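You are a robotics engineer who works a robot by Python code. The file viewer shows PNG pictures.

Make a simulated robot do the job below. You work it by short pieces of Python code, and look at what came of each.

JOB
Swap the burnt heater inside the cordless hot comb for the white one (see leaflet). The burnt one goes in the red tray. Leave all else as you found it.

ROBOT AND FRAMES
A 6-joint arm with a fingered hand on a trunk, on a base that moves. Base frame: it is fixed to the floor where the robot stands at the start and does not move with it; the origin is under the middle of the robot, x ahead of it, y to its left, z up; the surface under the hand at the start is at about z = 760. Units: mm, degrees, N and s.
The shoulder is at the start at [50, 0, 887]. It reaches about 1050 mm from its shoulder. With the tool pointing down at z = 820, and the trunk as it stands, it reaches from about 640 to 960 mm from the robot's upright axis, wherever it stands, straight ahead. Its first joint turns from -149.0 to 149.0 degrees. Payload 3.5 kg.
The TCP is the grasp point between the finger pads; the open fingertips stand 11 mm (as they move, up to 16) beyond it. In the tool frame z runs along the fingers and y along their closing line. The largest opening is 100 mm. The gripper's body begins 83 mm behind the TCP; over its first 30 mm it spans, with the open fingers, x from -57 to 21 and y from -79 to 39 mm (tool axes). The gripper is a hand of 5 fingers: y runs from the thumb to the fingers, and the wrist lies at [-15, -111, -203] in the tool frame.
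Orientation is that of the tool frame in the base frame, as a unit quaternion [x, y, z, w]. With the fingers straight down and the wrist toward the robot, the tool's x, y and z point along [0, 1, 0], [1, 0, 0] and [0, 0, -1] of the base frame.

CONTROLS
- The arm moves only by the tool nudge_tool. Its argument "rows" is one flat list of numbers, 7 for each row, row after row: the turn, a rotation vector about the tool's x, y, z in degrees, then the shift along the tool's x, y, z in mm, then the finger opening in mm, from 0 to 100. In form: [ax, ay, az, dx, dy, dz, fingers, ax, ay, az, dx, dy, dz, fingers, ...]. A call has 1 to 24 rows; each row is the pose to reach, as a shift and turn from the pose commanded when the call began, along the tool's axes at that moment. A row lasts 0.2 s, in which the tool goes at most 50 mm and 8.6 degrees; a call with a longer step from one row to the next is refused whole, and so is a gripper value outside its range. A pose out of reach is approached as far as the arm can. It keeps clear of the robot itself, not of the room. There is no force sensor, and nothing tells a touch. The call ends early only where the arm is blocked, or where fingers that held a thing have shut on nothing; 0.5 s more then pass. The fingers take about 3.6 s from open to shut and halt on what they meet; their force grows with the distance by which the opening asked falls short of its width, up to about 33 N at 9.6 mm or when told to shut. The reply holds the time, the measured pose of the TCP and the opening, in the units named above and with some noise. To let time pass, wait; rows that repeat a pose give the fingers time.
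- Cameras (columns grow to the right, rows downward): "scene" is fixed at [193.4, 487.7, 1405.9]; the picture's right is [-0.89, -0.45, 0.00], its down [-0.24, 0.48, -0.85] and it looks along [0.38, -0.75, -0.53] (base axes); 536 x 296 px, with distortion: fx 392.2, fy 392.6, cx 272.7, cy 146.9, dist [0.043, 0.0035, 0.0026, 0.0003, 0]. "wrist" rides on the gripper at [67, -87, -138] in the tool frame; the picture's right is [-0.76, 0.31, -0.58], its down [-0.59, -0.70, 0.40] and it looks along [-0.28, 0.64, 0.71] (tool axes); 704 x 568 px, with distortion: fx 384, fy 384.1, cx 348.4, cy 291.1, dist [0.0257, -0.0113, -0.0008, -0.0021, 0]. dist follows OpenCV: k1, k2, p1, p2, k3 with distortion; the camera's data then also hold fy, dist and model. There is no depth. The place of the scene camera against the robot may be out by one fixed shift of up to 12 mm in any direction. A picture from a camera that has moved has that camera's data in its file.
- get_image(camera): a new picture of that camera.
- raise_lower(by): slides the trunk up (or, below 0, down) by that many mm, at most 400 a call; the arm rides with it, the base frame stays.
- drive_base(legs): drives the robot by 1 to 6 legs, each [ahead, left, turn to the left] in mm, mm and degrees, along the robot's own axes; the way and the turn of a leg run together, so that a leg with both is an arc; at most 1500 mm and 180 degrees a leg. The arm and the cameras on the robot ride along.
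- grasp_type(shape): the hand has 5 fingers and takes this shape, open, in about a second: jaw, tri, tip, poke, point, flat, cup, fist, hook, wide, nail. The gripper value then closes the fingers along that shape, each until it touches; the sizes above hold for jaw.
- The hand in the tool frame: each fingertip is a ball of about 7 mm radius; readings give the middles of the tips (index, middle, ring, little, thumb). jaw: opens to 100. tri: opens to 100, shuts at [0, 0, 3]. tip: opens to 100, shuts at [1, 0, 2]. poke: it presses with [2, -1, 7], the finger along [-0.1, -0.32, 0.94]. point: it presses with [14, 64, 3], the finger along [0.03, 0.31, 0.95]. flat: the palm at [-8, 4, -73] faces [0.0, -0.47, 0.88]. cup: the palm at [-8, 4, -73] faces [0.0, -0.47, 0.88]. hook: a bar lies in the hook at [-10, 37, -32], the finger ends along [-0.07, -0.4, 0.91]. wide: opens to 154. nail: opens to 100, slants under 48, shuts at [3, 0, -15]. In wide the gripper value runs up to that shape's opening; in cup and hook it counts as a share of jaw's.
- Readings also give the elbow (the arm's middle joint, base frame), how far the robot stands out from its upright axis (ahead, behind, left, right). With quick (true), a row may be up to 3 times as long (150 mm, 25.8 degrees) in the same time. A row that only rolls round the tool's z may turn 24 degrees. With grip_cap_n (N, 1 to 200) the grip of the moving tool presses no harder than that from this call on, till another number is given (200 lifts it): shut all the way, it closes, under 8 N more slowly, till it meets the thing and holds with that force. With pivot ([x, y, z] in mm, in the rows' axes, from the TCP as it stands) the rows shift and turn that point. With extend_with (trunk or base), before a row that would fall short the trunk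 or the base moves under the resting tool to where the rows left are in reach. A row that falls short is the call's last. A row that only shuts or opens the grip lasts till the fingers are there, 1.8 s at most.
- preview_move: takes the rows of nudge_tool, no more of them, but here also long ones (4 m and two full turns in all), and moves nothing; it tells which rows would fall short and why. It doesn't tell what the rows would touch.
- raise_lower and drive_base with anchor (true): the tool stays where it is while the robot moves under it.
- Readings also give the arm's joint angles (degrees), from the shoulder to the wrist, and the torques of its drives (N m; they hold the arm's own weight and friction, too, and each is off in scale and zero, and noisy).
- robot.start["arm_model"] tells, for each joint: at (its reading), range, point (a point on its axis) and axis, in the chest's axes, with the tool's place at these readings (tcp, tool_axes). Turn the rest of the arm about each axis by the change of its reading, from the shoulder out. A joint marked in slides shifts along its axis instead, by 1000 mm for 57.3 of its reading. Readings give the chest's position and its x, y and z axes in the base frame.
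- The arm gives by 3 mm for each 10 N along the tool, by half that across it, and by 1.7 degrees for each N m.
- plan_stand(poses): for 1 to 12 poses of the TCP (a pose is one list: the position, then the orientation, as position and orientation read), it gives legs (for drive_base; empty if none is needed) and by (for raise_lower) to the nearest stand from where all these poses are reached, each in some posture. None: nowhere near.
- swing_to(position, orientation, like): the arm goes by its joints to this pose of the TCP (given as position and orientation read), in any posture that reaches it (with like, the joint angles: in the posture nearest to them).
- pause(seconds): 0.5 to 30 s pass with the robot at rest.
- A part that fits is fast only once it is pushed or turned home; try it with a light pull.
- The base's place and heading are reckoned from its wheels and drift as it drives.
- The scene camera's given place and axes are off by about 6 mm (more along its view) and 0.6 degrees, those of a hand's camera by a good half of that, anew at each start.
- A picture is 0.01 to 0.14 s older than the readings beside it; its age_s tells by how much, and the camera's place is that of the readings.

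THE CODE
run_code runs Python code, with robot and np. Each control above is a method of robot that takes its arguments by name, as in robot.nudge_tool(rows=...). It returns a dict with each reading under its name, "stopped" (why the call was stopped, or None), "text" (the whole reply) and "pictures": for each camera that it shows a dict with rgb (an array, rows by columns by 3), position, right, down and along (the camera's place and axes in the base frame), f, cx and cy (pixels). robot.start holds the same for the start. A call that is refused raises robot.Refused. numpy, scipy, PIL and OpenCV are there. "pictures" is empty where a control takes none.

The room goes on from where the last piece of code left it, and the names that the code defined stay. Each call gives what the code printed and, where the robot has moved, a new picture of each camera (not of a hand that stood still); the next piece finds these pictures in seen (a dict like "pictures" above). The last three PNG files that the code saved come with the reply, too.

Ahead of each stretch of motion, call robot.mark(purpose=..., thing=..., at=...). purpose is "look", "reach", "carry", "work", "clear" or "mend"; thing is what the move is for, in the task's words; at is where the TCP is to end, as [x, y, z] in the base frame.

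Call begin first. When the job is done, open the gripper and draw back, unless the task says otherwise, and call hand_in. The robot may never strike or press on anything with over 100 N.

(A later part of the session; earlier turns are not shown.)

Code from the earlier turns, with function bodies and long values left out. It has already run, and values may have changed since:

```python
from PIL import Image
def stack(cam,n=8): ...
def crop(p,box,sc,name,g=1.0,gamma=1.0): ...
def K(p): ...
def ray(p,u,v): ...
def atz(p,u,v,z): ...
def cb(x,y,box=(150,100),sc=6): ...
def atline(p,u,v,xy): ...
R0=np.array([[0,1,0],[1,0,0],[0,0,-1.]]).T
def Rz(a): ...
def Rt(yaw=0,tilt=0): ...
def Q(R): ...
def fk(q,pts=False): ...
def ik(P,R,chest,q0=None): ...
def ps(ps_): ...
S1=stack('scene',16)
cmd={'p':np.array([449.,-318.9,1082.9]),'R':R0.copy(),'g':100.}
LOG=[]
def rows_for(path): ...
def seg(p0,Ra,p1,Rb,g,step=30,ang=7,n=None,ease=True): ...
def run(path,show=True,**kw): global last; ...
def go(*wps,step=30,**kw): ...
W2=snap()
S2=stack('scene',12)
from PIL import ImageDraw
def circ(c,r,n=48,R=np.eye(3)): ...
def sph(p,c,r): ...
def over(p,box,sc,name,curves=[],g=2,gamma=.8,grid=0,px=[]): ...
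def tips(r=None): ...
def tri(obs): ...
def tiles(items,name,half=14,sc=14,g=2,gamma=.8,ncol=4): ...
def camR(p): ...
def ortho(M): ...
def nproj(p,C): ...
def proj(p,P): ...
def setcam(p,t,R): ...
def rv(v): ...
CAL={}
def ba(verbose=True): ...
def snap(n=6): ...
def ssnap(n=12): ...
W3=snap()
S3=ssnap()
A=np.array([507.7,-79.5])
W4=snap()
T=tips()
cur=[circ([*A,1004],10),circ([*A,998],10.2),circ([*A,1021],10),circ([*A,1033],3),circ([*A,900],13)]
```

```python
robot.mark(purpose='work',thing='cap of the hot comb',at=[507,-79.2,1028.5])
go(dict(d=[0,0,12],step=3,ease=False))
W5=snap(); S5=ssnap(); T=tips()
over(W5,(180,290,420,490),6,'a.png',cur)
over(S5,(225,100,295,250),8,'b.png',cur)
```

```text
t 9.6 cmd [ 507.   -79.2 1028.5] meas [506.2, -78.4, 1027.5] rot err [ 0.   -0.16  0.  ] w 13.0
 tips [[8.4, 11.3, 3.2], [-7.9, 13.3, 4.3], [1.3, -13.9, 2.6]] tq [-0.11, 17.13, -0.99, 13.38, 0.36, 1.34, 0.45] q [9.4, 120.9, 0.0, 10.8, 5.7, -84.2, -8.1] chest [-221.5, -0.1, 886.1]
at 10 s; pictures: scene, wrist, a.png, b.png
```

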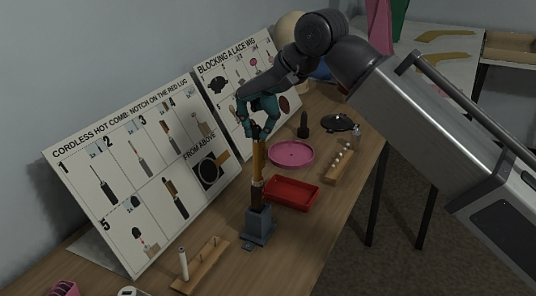

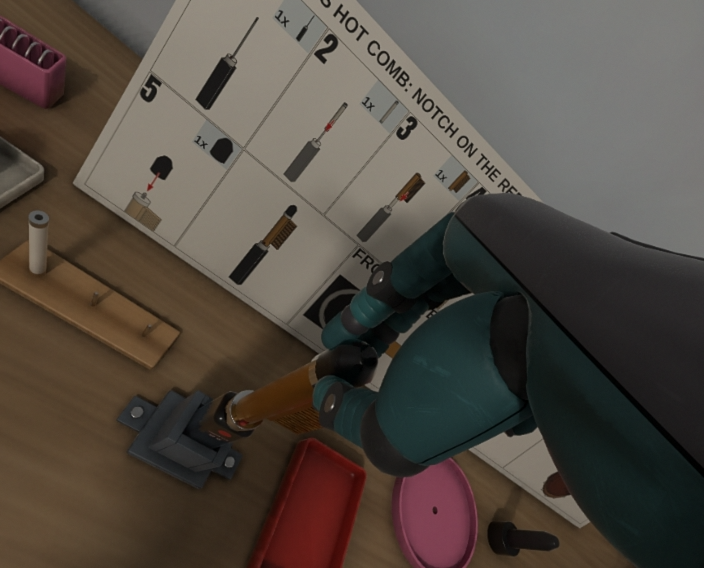

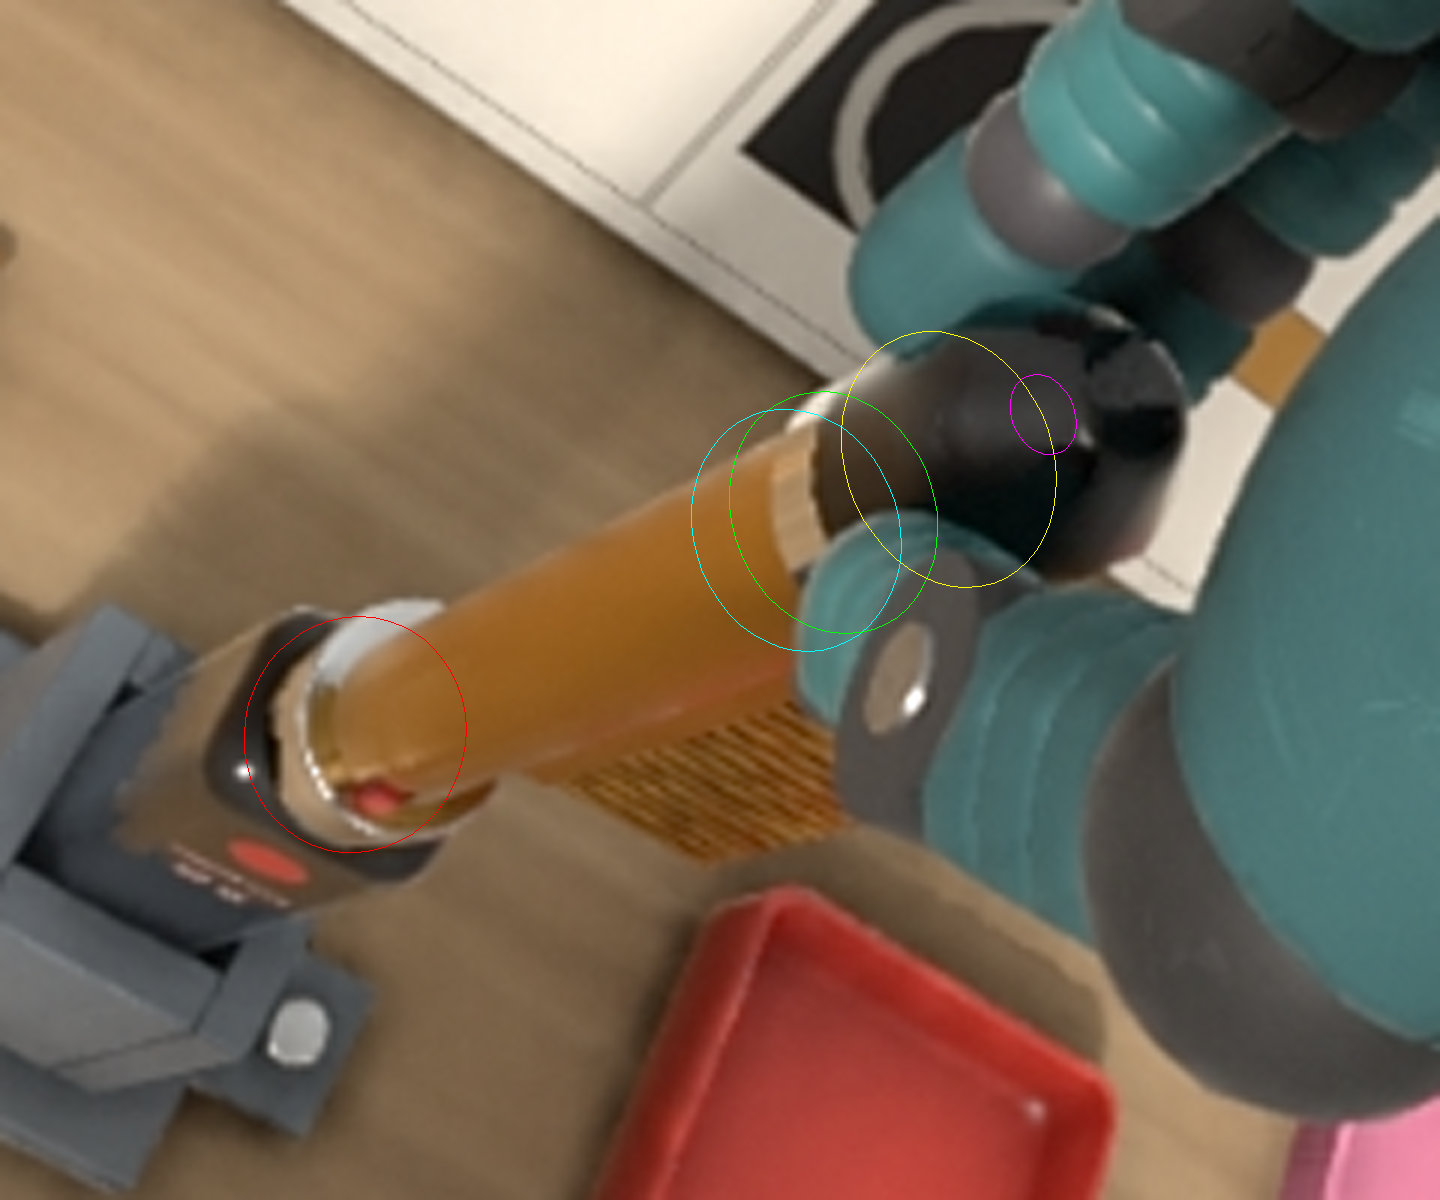

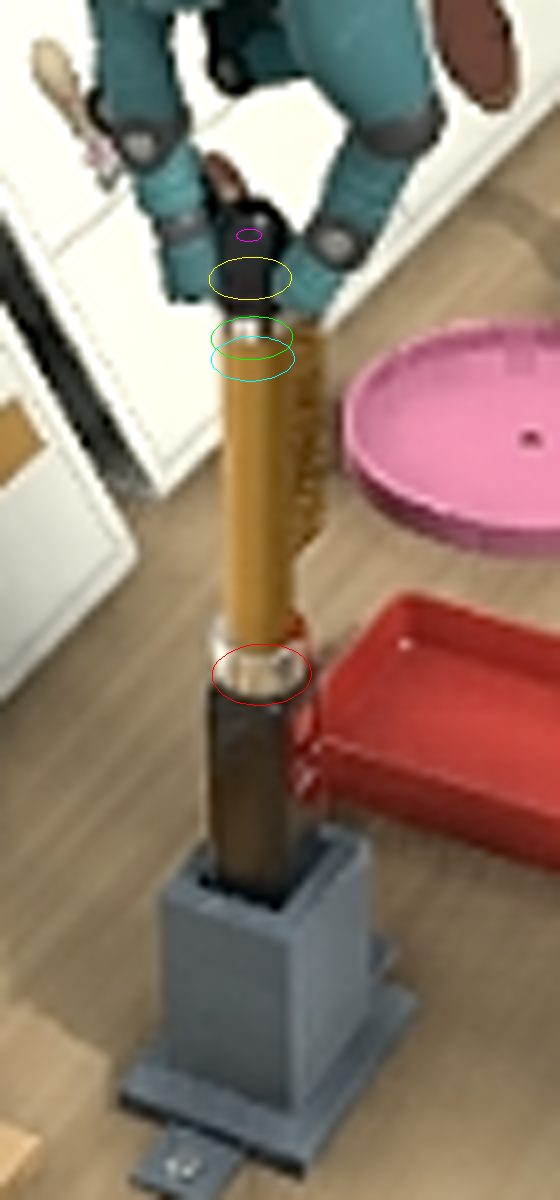

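```python
CH=np.array([-221.8,0,886.2])
for yaw in range(-135,136,15):
    print(yaw,ik(np.array([507,-79.2,1017]),Rt(yaw),CH,[9,120,0,11,5,-83,-8]).round(1))
for yaw in (120,-120):
    path=seg([507,-79.2,1018],R0,[507,-79.2,1018],Rt(yaw),0,n=12,ease=False)
    print(robot.preview_move(rows=rows_for(path))['text'])
```

```text
-135 [  -0.8  114.1   -0.    19.3  -37.2 -136.   113.5]
-120 [  -1.9  114.9   -0.    18.   -40.8 -128.6   99.7]
-105 [  -2.6  115.7    0.    16.6  -41.8 -120.7   87.2]
-90 [  -2.8  116.7   -0.    15.1  -40.6 -112.6   75.2]
-75 [  -2.2  117.7   -0.    13.6  -37.3 -104.7   63.2]
-60 [ -0.9 118.7  -0.   12.3 -32.  -97.3  50.6]
-45 [  1.1 119.6   0.   11.3 -24.7 -90.9  37.1]
-30 [  3.7 120.1   0.   10.6 -15.5 -86.2  22.6]
-15 [  6.5 120.3  -0.   10.4  -5.1 -83.6   7.3]
0 [  9.4 120.2   0.   10.6   5.7 -83.5  -8.2]
15 [ 12.  119.6   0.   11.2  15.9 -85.9 -23.4]
30 [ 14.1 118.8  -0.   12.2  24.8 -90.3 -37.6]
45 [ 15.5 117.8  -0.   13.5  31.8 -96.3 -50.7]
60 [  16.1  116.8   -0.    14.9   36.9 -103.3  -63. ]
75 [  16.   115.8   -0.    16.4   40.1 -110.9  -74.6]
90 [  15.4  114.9   -0.    17.9   41.4 -118.7  -86. ]
105 [  14.2  114.2   -0.    19.2   40.8 -126.5  -97.9]
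120 [  12.7  113.6    0.    20.3   37.9 -133.9 -110.8]
135 [  10.9  113.1   -0.    21.2   32.1 -140.5 -125.8]
would fall short: row 6, 7, 8, 9, 10, 11, 12 (row 6: the arm would meet the robot's body; short by 0.0 mm and 10.0 degrees; no clear posture reaches the last pose from here; it does with the base 0.0 mm ahead and -100.0 to the left and the trunk moved by 300.0; it does with the tool turned by [-8.0, -29.0, 0.0] degrees about the base axes; with extend_with the robot looks for a place from which the rows are in reach)
fingertips at the last pose, as now bent (base frame): [[493.0, -74.0, 1014.0], [507.0, -64.0, 1013.0], [536.0, -84.0, 1072.0], [543.0, -78.0, 1080.0], [513.0, -92.0, 1015.0]]
would fall short: row 10, 11, 12 (row 10: joint 5 at its end (1 is at the shoulder); short by 1.0 mm and 4.0 degrees; the last pose is in reach with the trunk moved by 250.0 mm; with extend_with the robot looks for a place from which the rows are in reach)
fingertips at the last pose, as now bent (base frame): [[509.0, -94.0, 1014.0], [494.0, -87.0, 1013.0], [497.0, -52.0, 1072.0], [488.0, -49.0, 1080.0], [515.0, -68.0, 1015.0]]
at 10 s; pictures: scene, wrist
```

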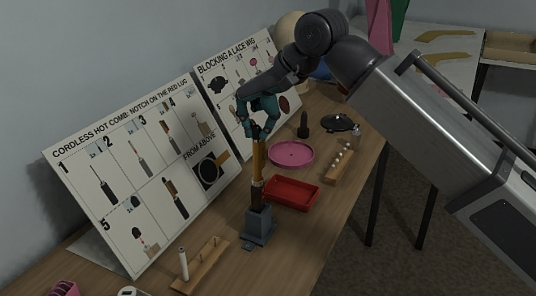

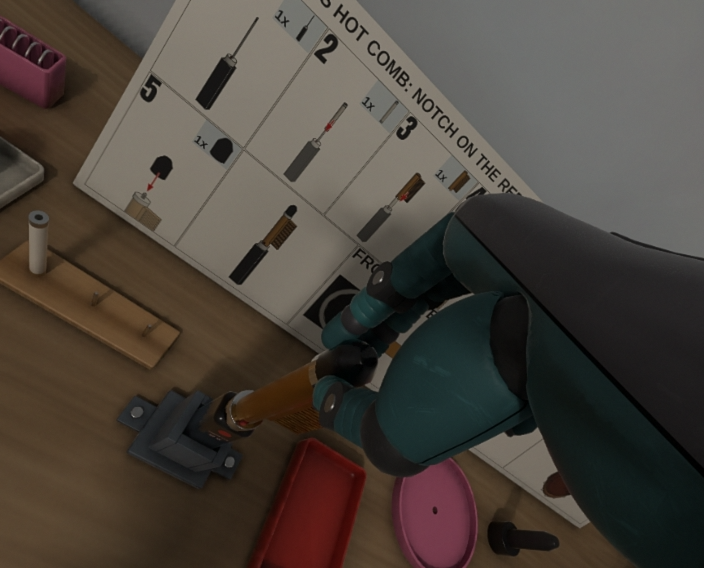

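```python
robot.mark(purpose='work',thing='cap of the hot comb',at=[507.3,-79.2,1020])
go(dict(p=[507.3,-79.2,1020],n=2),dict(R=Rt(50),n=6,ease=False))
W6=snap(); S6=ssnap()
over(W6,(180,290,420,490),6,'a.png',cur)
over(S6,(225,100,295,250),8,'b.png',cur)
```

```text
t 11.5 cmd [ 507.3  -79.2 1020. ] meas [506.5, -78.2, 1019.9] rot err [ 0.03 -0.25  0.01] w 13.0
 tips [[8.4, 11.3, 3.2], [-9.5, 13.2, 4.0], [1.3, -13.9, 2.6]] tq [-0.18, 17.33, -1.03, 12.27, 0.97, 0.77, 0.47] q [15.8, 117.6, 0.0, 14.0, 33.9, -98.5, -55.0] chest [-221.4, -0.2, 886.1]
at 12 s; pictures: scene, wrist, a.png, b.png
```

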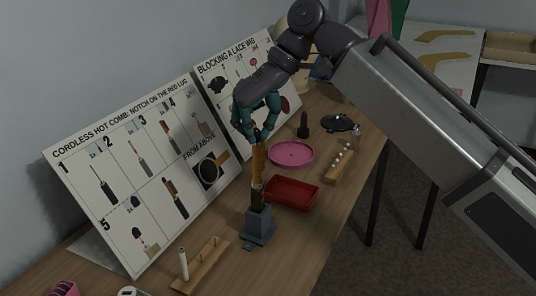

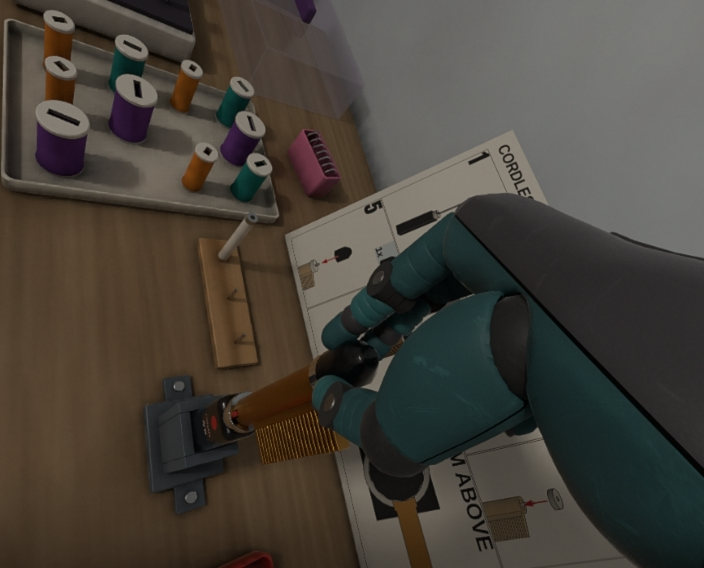

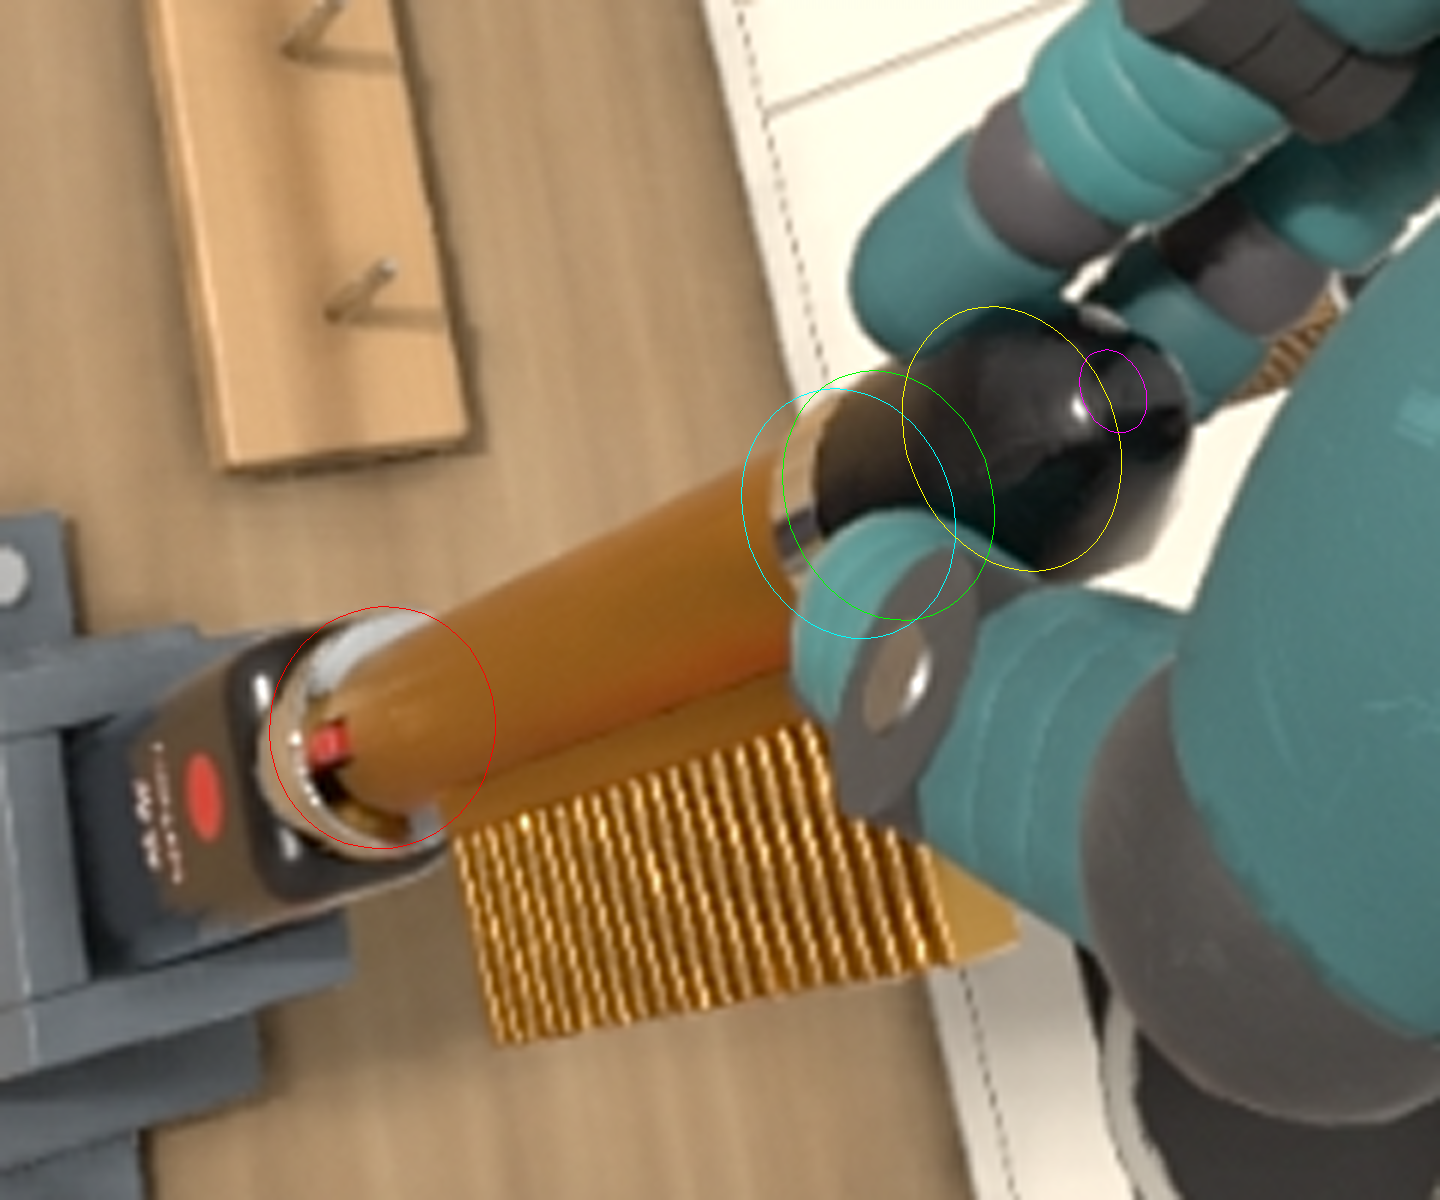

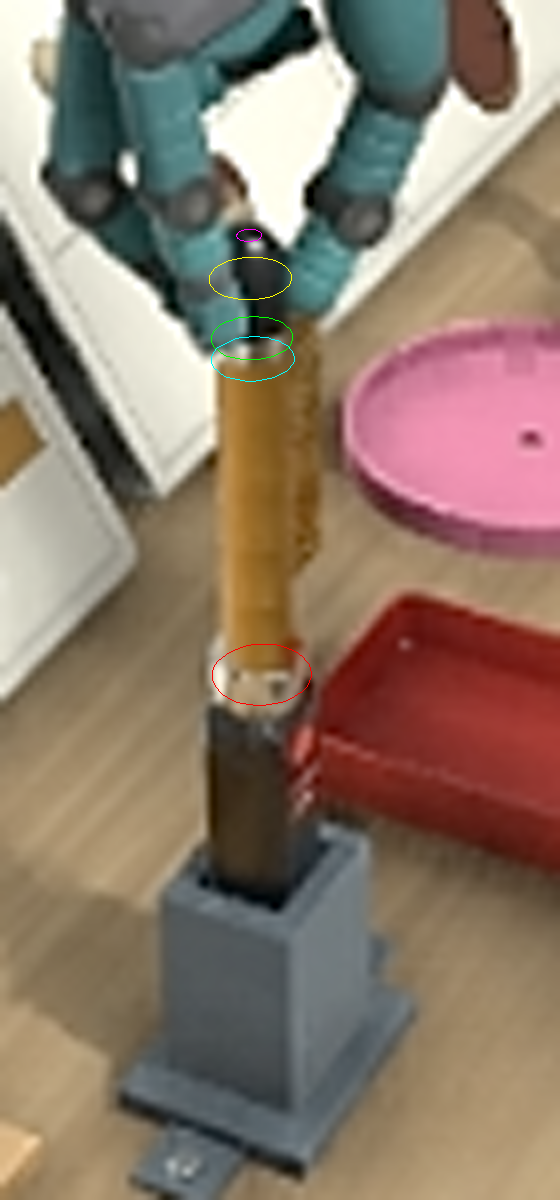

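```python
robot.mark(purpose='work',thing='cap of the hot comb',at=[507.3,-79.2,1017])
go(dict(p=[507.3,-79.2,1016.8],n=1),dict(g=32),dict(R=Rt(-88),n=9,ease=False))
W7=snap(); S7=ssnap()
over(W7,(180,290,420,490),6,'a.png',cur)
over(S7,(225,100,295,250),8,'b.png',cur)
```

```text
t 15.2 cmd [ 507.3  -79.2 1016.8] meas [507.9, -78.8, 1015.8] rot err [-0.34 -0.24 -0.28] w 34.0
 tips [[7.8, 23.0, 3.1], [-9.0, 22.8, 3.8], [-0.4, -24.1, 2.6]] tq [-0.86, 15.18, -1.06, 9.47, -0.51, 0.31, 0.38] q [-2.8, 116.7, 0.0, 14.8, -40.5, -111.4, 73.9] chest [-221.6, -0.1, 887.0]
at 15 s; pictures: scene, wrist, a.png, b.png
```

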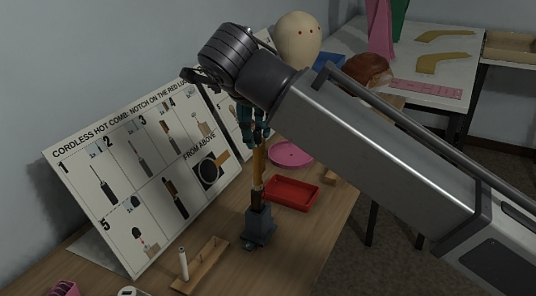

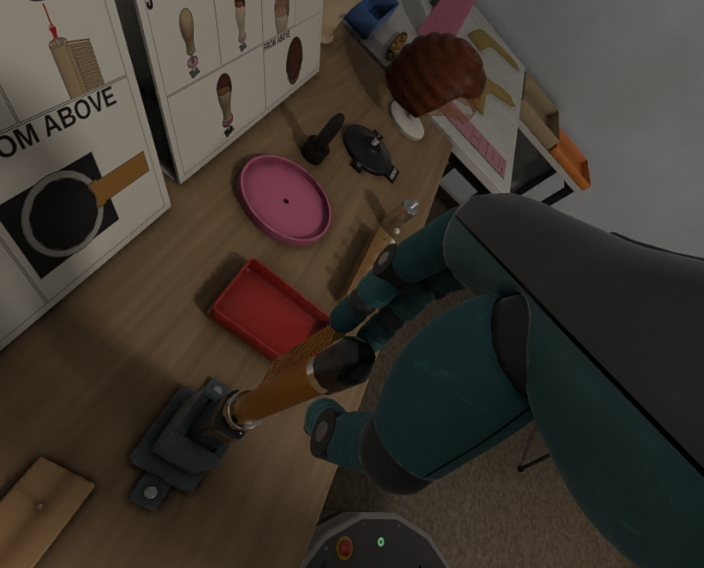

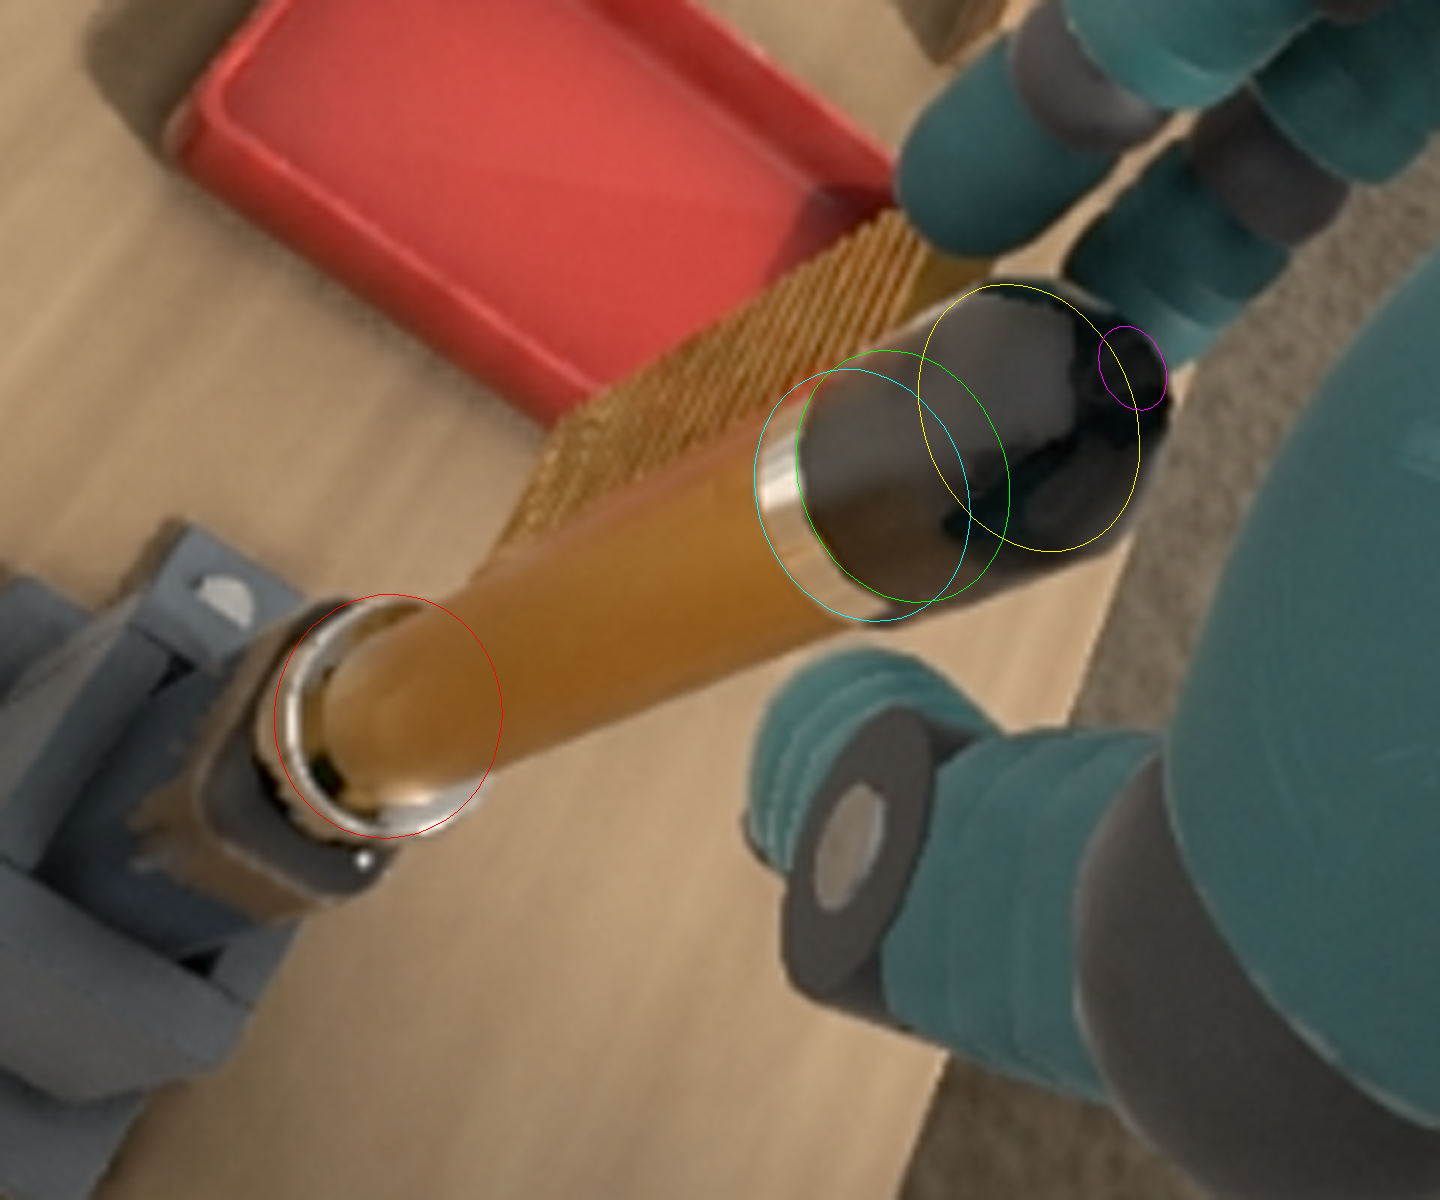

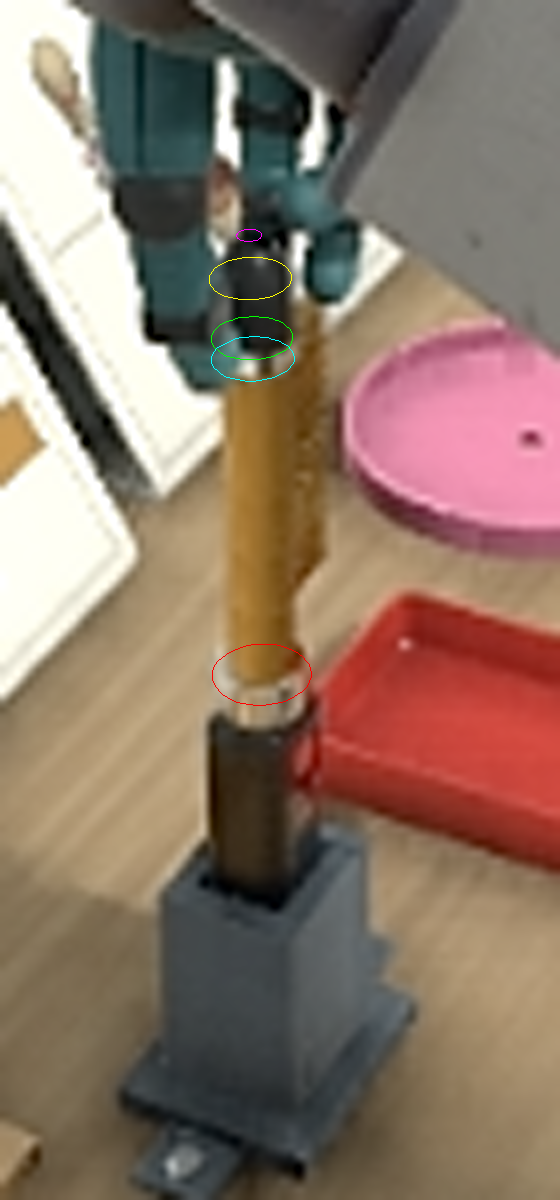

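```python
go(dict(g=0),grip_cap_n=15)
W8=snap()
go(dict(p=[507.3,-79.2,1020],R=Rt(50),n=12,ease=False))
W9=snap(); S9=ssnap()
over(W9,(180,290,420,490),6,'a.png',cur)
over(S9,(225,100,295,250),8,'b.png',cur)
```

```text
t 16.8 cmd [ 507.3  -79.2 1016.8] meas [508.2, -78.7, 1015.3] rot err [-0.23  0.11 -0.05] w 11.8
 tips [[8.6, 12.2, 2.8], [-9.7, 12.3, 3.0], [0.5, -15.0, 2.3]] tq [-0.36, 16.55, -1.13, 10.68, -0.54, 0.4, 0.44] q [-2.8, 116.6, 0.0, 14.9, -40.5, -111.5, 73.7] chest [-221.5, -0.1, 887.0]
t 20.3 cmd [ 507.3  -79.2 1020. ] meas [507.0, -79.5, 1018.9] rot err [ 0.28 -0.23  0.12] w 11.8
 tips [[9.4, 13.1, 2.9], [-9.1, 12.2, 3.7], [0.5, -15.0, 2.3]] tq [-0.94, 18.38, -0.96, 11.73, 0.97, 0.72, 0.53] q [15.9, 117.5, 0.0, 14.0, 34.0, -98.6, -55.0] chest [-221.4, -0.4, 886.9]
at 20 s; pictures: scene, wrist, a.png, b.png
```

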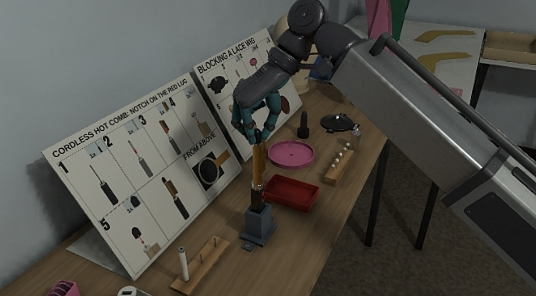

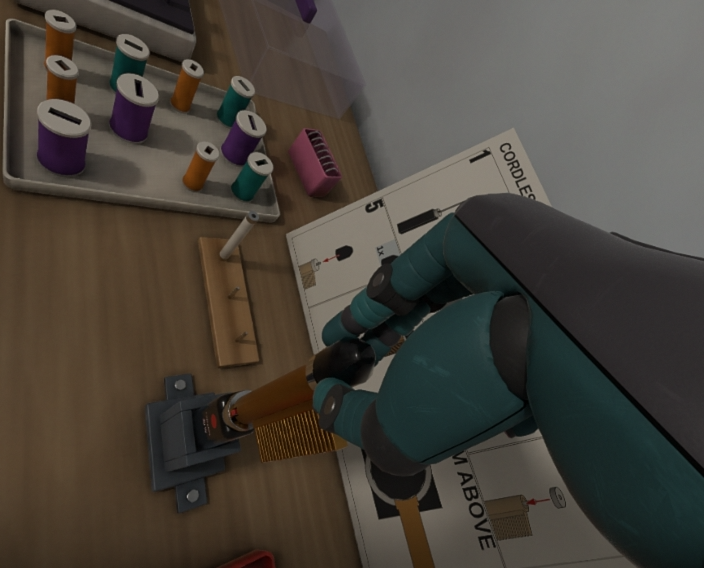

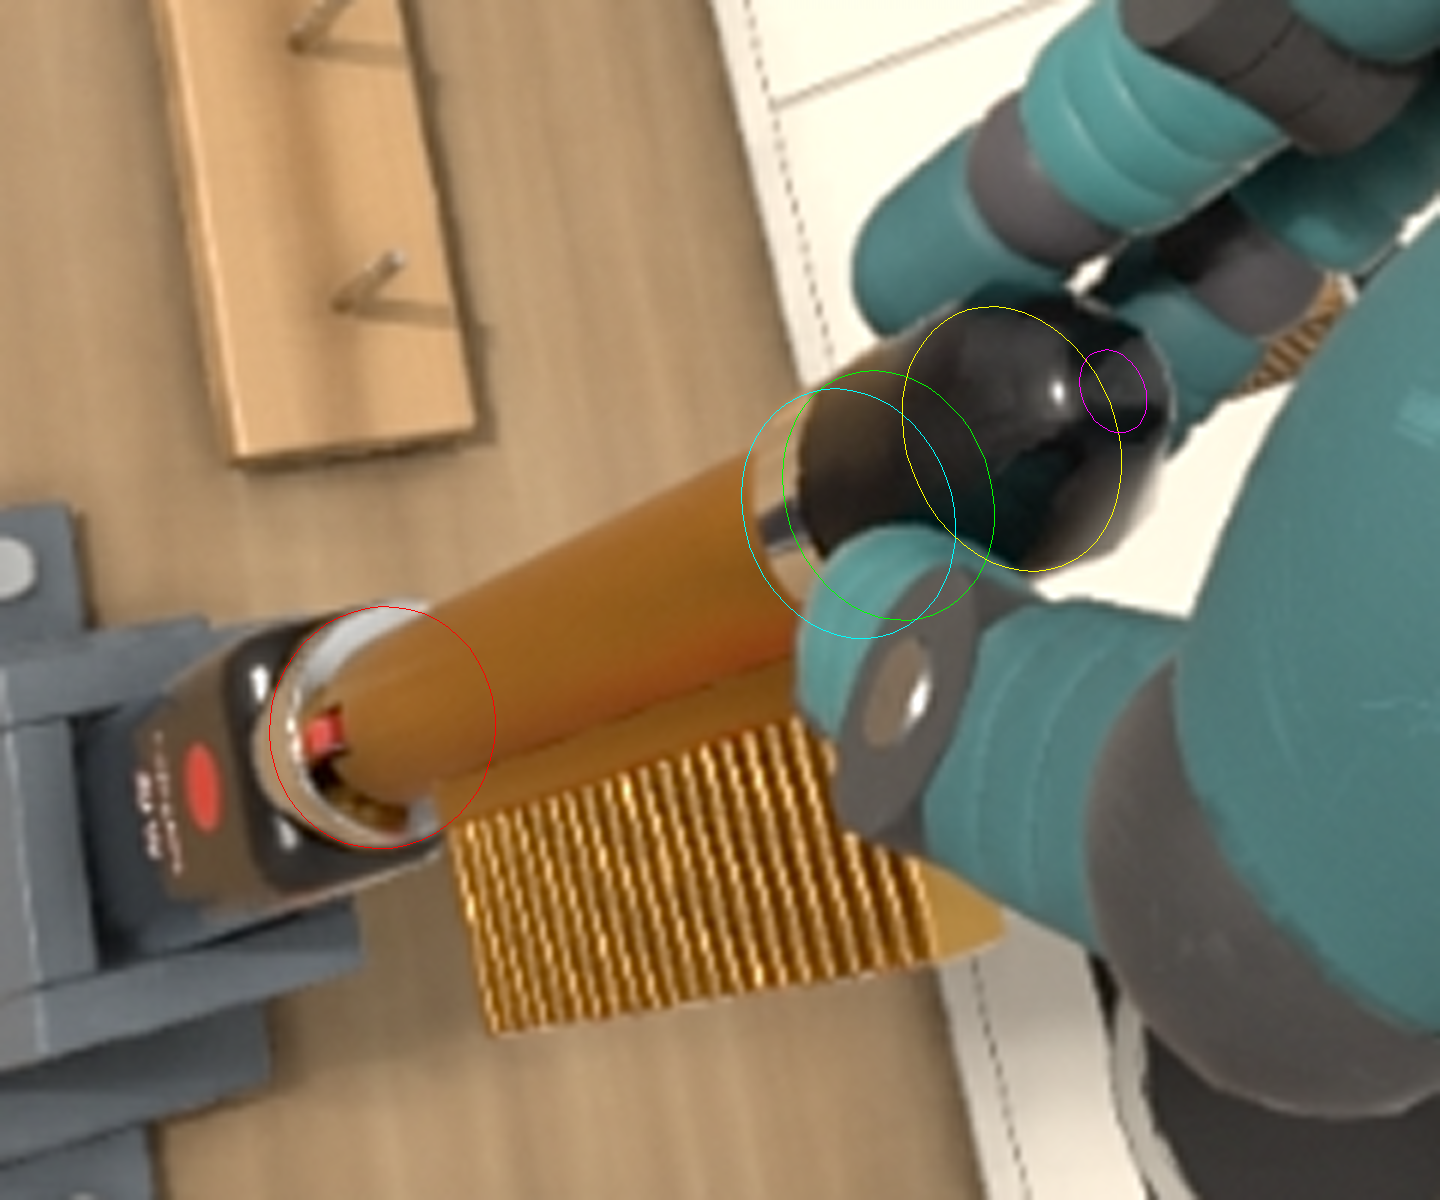

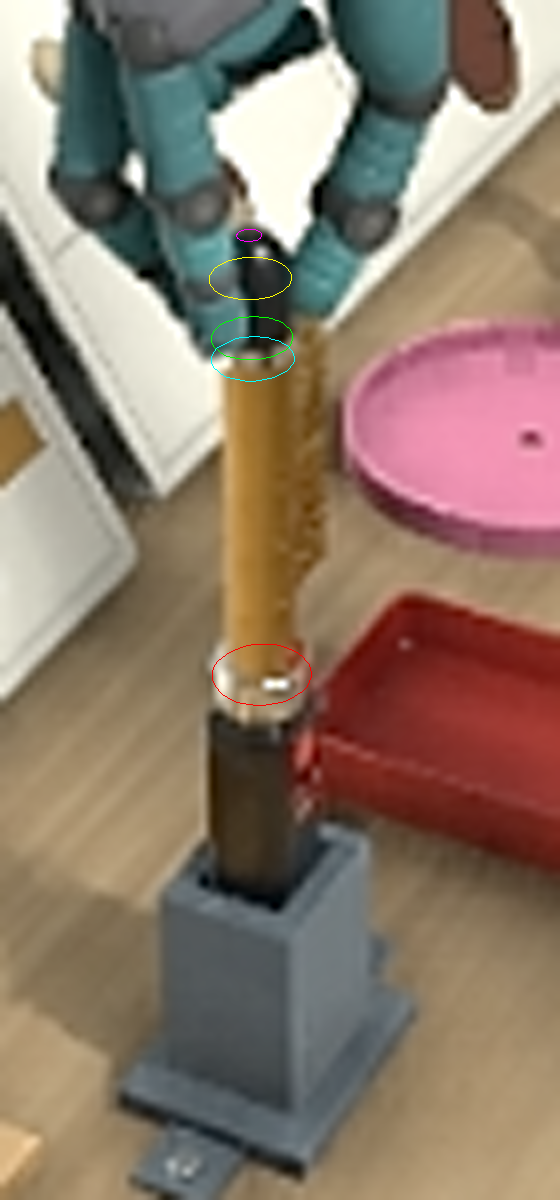

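```python
from scipy.ndimage import map_coordinates
def strip(w,p0,p1,half,sc=10):
    p0=np.array(p0,float);p1=np.array(p1,float);L=np.linalg.norm(p1-p0);d=(p1-p0)/L;n=np.array([-d[1],d[0]])
    s=np.arange(0,L,1/sc);t=np.arange(-half,half,1/sc)
    P=p0+s[None,:,None]*d+t[:,None,None]*n
    return np.stack([map_coordinates(w['rgb'][...,c],[P[...,1],P[...,0]],order=3) for c in range(3)],-1)
def tone(a,g=2.2,gm=.7): return (np.clip(a*g/255,0,1)**gm*255).astype(np.uint8)
ims=[tone(strip(w,(300,380),(385,347),28,8)) for w in (W3,W4,W5,W6,W8,W9)]
Image.fromarray(np.vstack([np.hstack(ims[0:2]),np.hstack(ims[2:4]),np.hstack(ims[4:6])])).save('a.png')
crop(W3,(110,110,260,240),9,'b.png',1.8)
crop(S1,(190,25,305,160),10,'c.png',1.6)
```

```text
at 20 s; pictures: a.png, b.png, c.png
```

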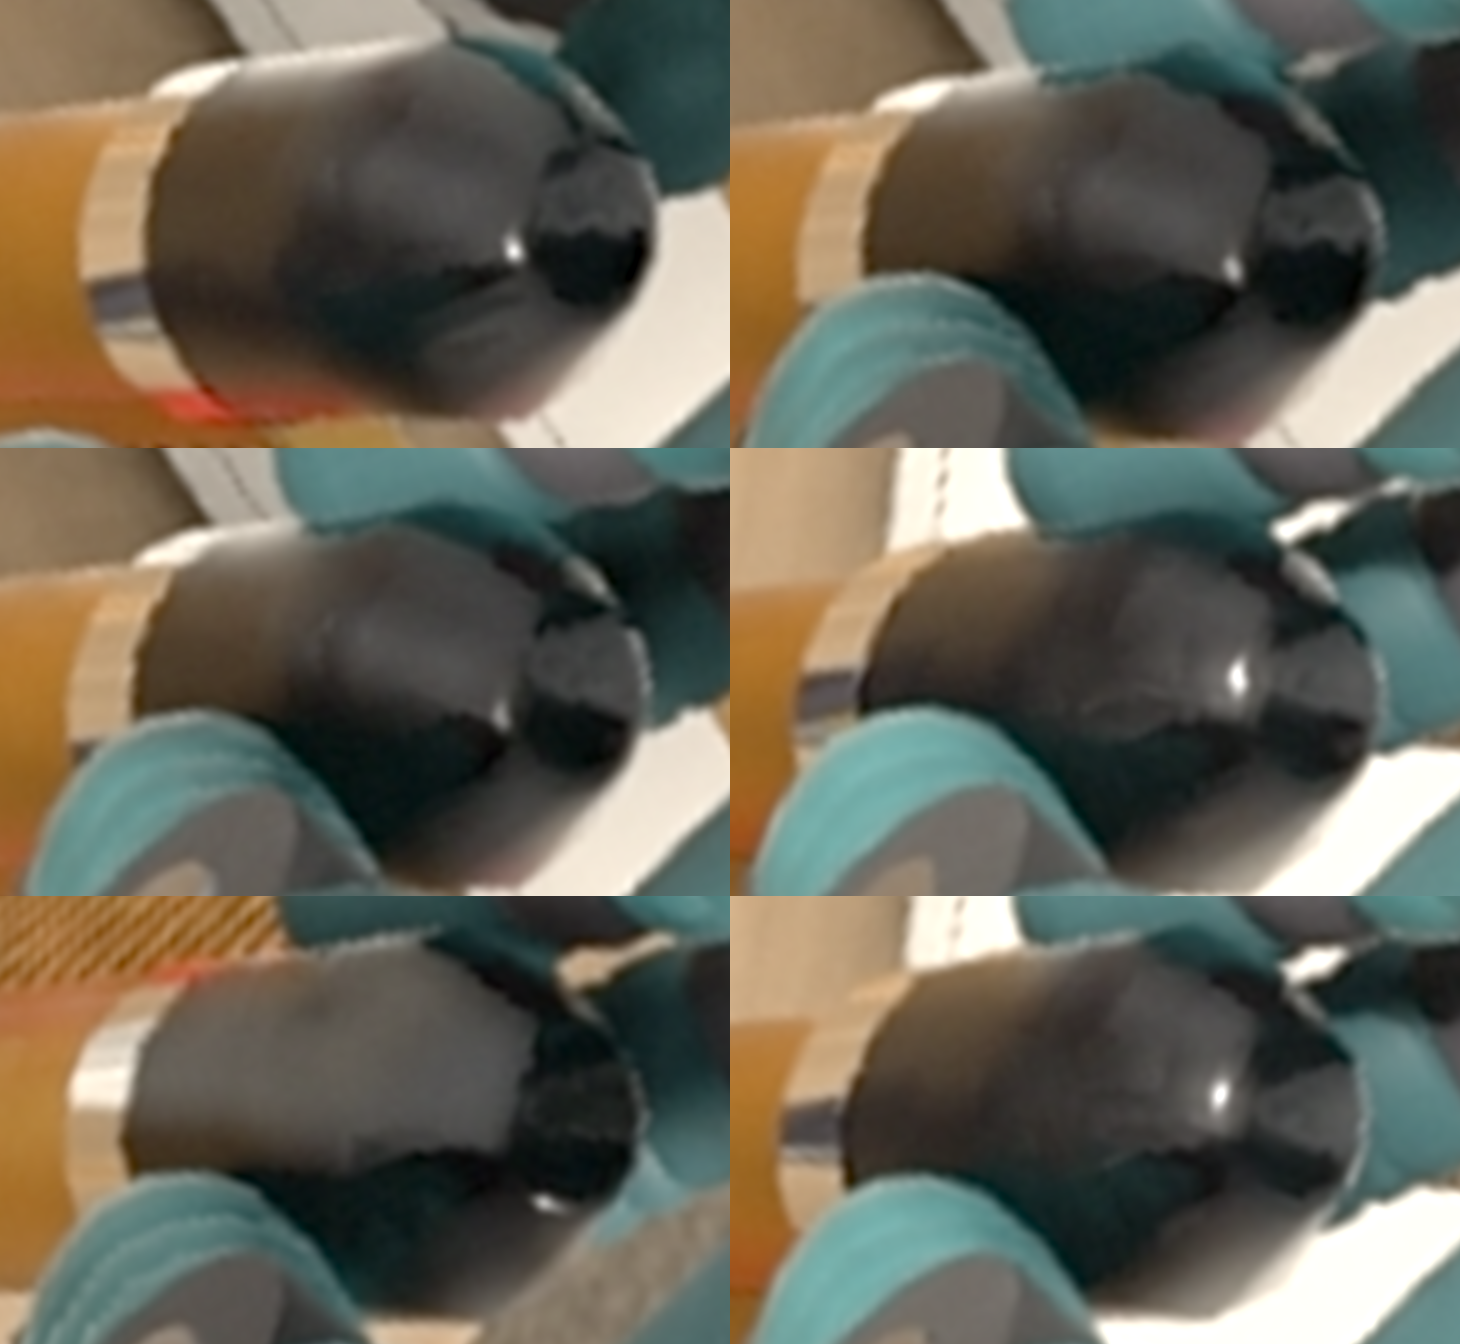

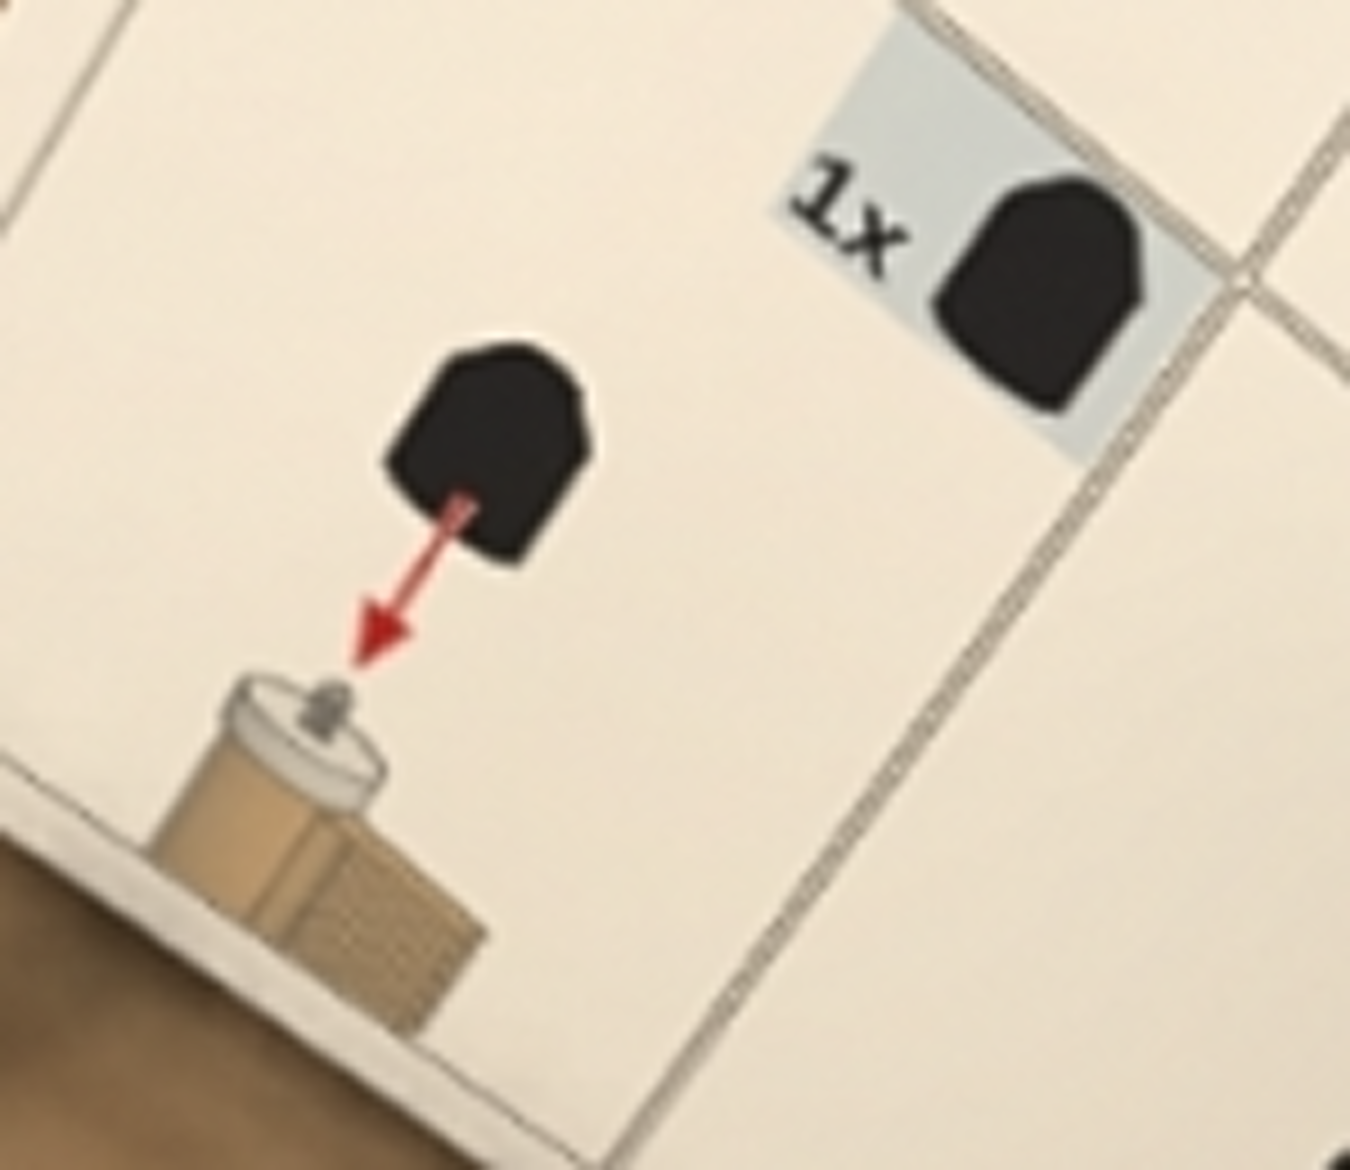

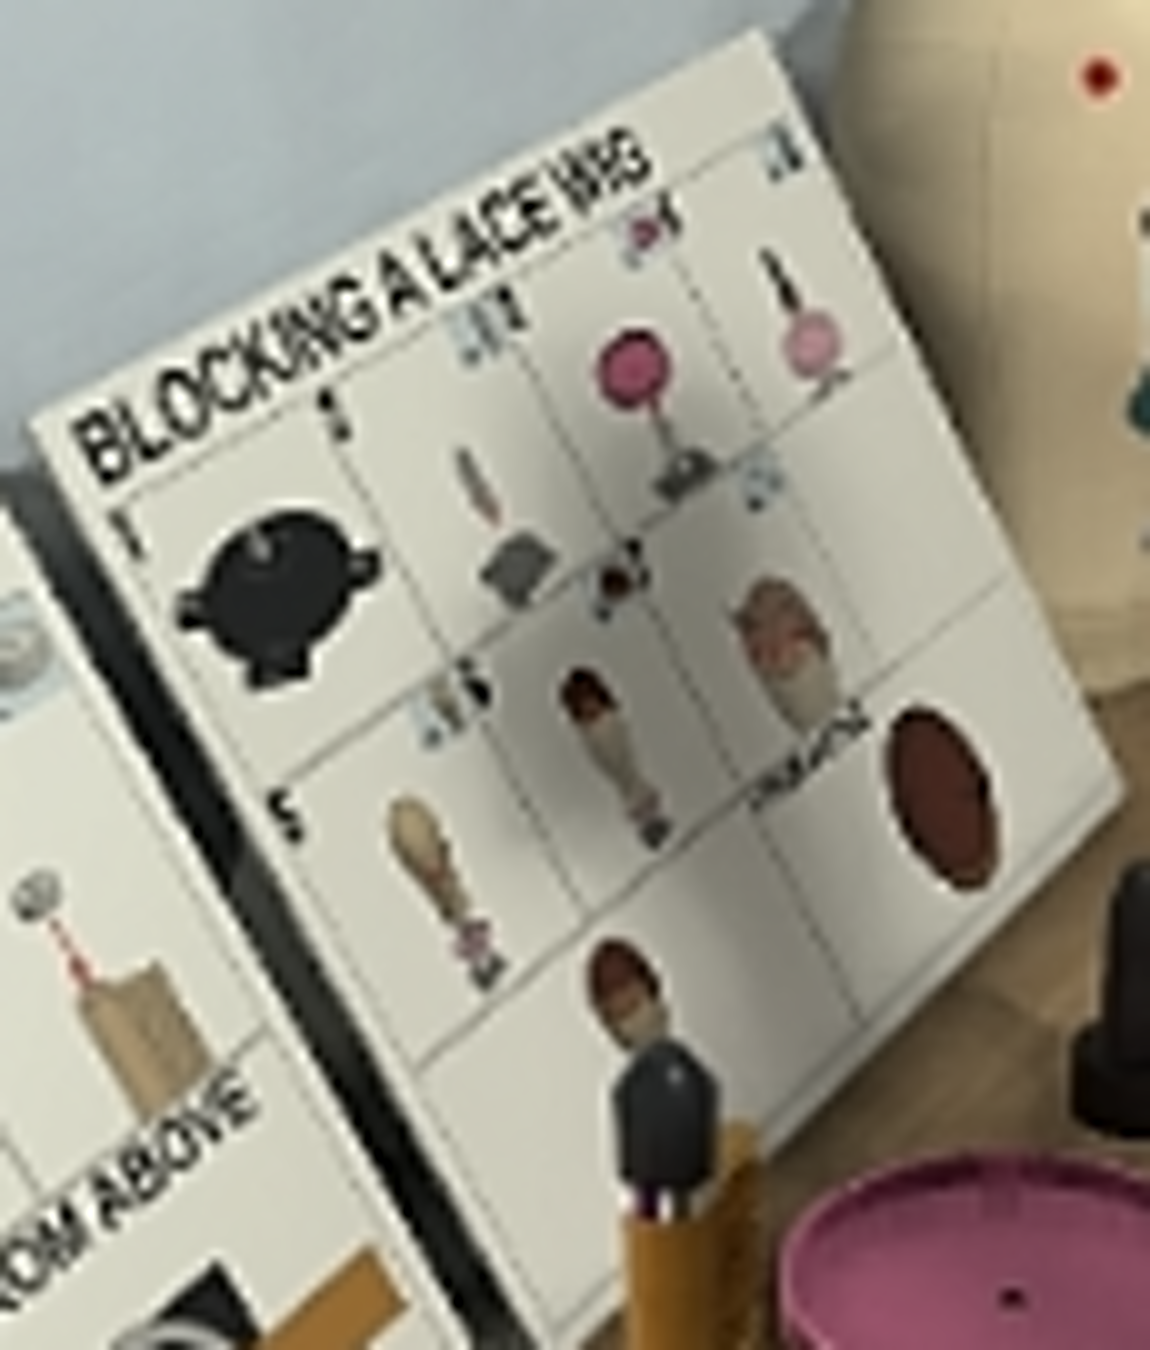

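```python
def gray(w): return w['rgb'].mean(-1).astype(np.float32)
import matplotlib; matplotlib.use('Agg')
import matplotlib.pyplot as plt
fig,axs=plt.subplots(6,1,figsize=(15,14))
for a,(w,yc,n) in zip(axs,[(W3,235,'W3'),(W4,250,'W4'),(W5,245,'W5'),(W6,250,'W6'),(W8,232,'W8'),(W9,228,'W9')]):
    s=strip(w,(300,380),(385,347),28,8)[yc-8:yc+8].mean(0)
    for c,k in enumerate('rgb'): a.plot(s[:,c],k)
    a.set_title(n); a.set_xticks(range(0,730,20)); a.grid()
plt.tight_layout(); plt.savefig('a.png',dpi=90); plt.close()
ims=[tone(strip(w,(205,425),(385,347),70,6),2.2,.8)[200:] for w in (W6,W9)]
Image.fromarray(np.vstack(ims)).save('b.png')
```

```text
Traceback (most recent call last):
  File "code21", line 3, in <module>
    import matplotlib; matplotlib.use('Agg')
    ^^^^^^^^^^^^^^^^^
ModuleNotFoundError: No module named 'matplotlib'
at 20 s; pictures: none, as the robot has not moved
```

```python
im=Image.new('RGB',(1460,1320),'white'); d=ImageDraw.Draw(im)
for j,(w,yc,n) in enumerate([(W3,235,'W3'),(W4,250,'W4'),(W5,245,'W5'),(W6,250,'W6'),(W8,232,'W8'),(W9,228,'W9')]):
    s=strip(w,(300,380),(385,347),28,8)[yc-8:yc+8].mean(0)
    for x in range(0,730,20): d.line([2*x,j*220,2*x,j*220+210],fill=(220,220,220)); d.text((2*x,j*220+208),str(x),fill='black')
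    for c,k in enumerate(['red','green','blue']): d.line([(2*i,j*220+208-1.6*v) for i,v in enumerate(s[:,c])],fill=k)
    d.text((700,j*220+10),n,fill='black')
im.save('a.png')
ims=[tone(strip(w,(205,425),(385,347),70,7),2.2,.8)[250:] for w in (W6,W9)]
Image.fromarray(np.vstack(ims)).save('b.png')
```

```text
at 20 s; pictures: a.png, b.png
```

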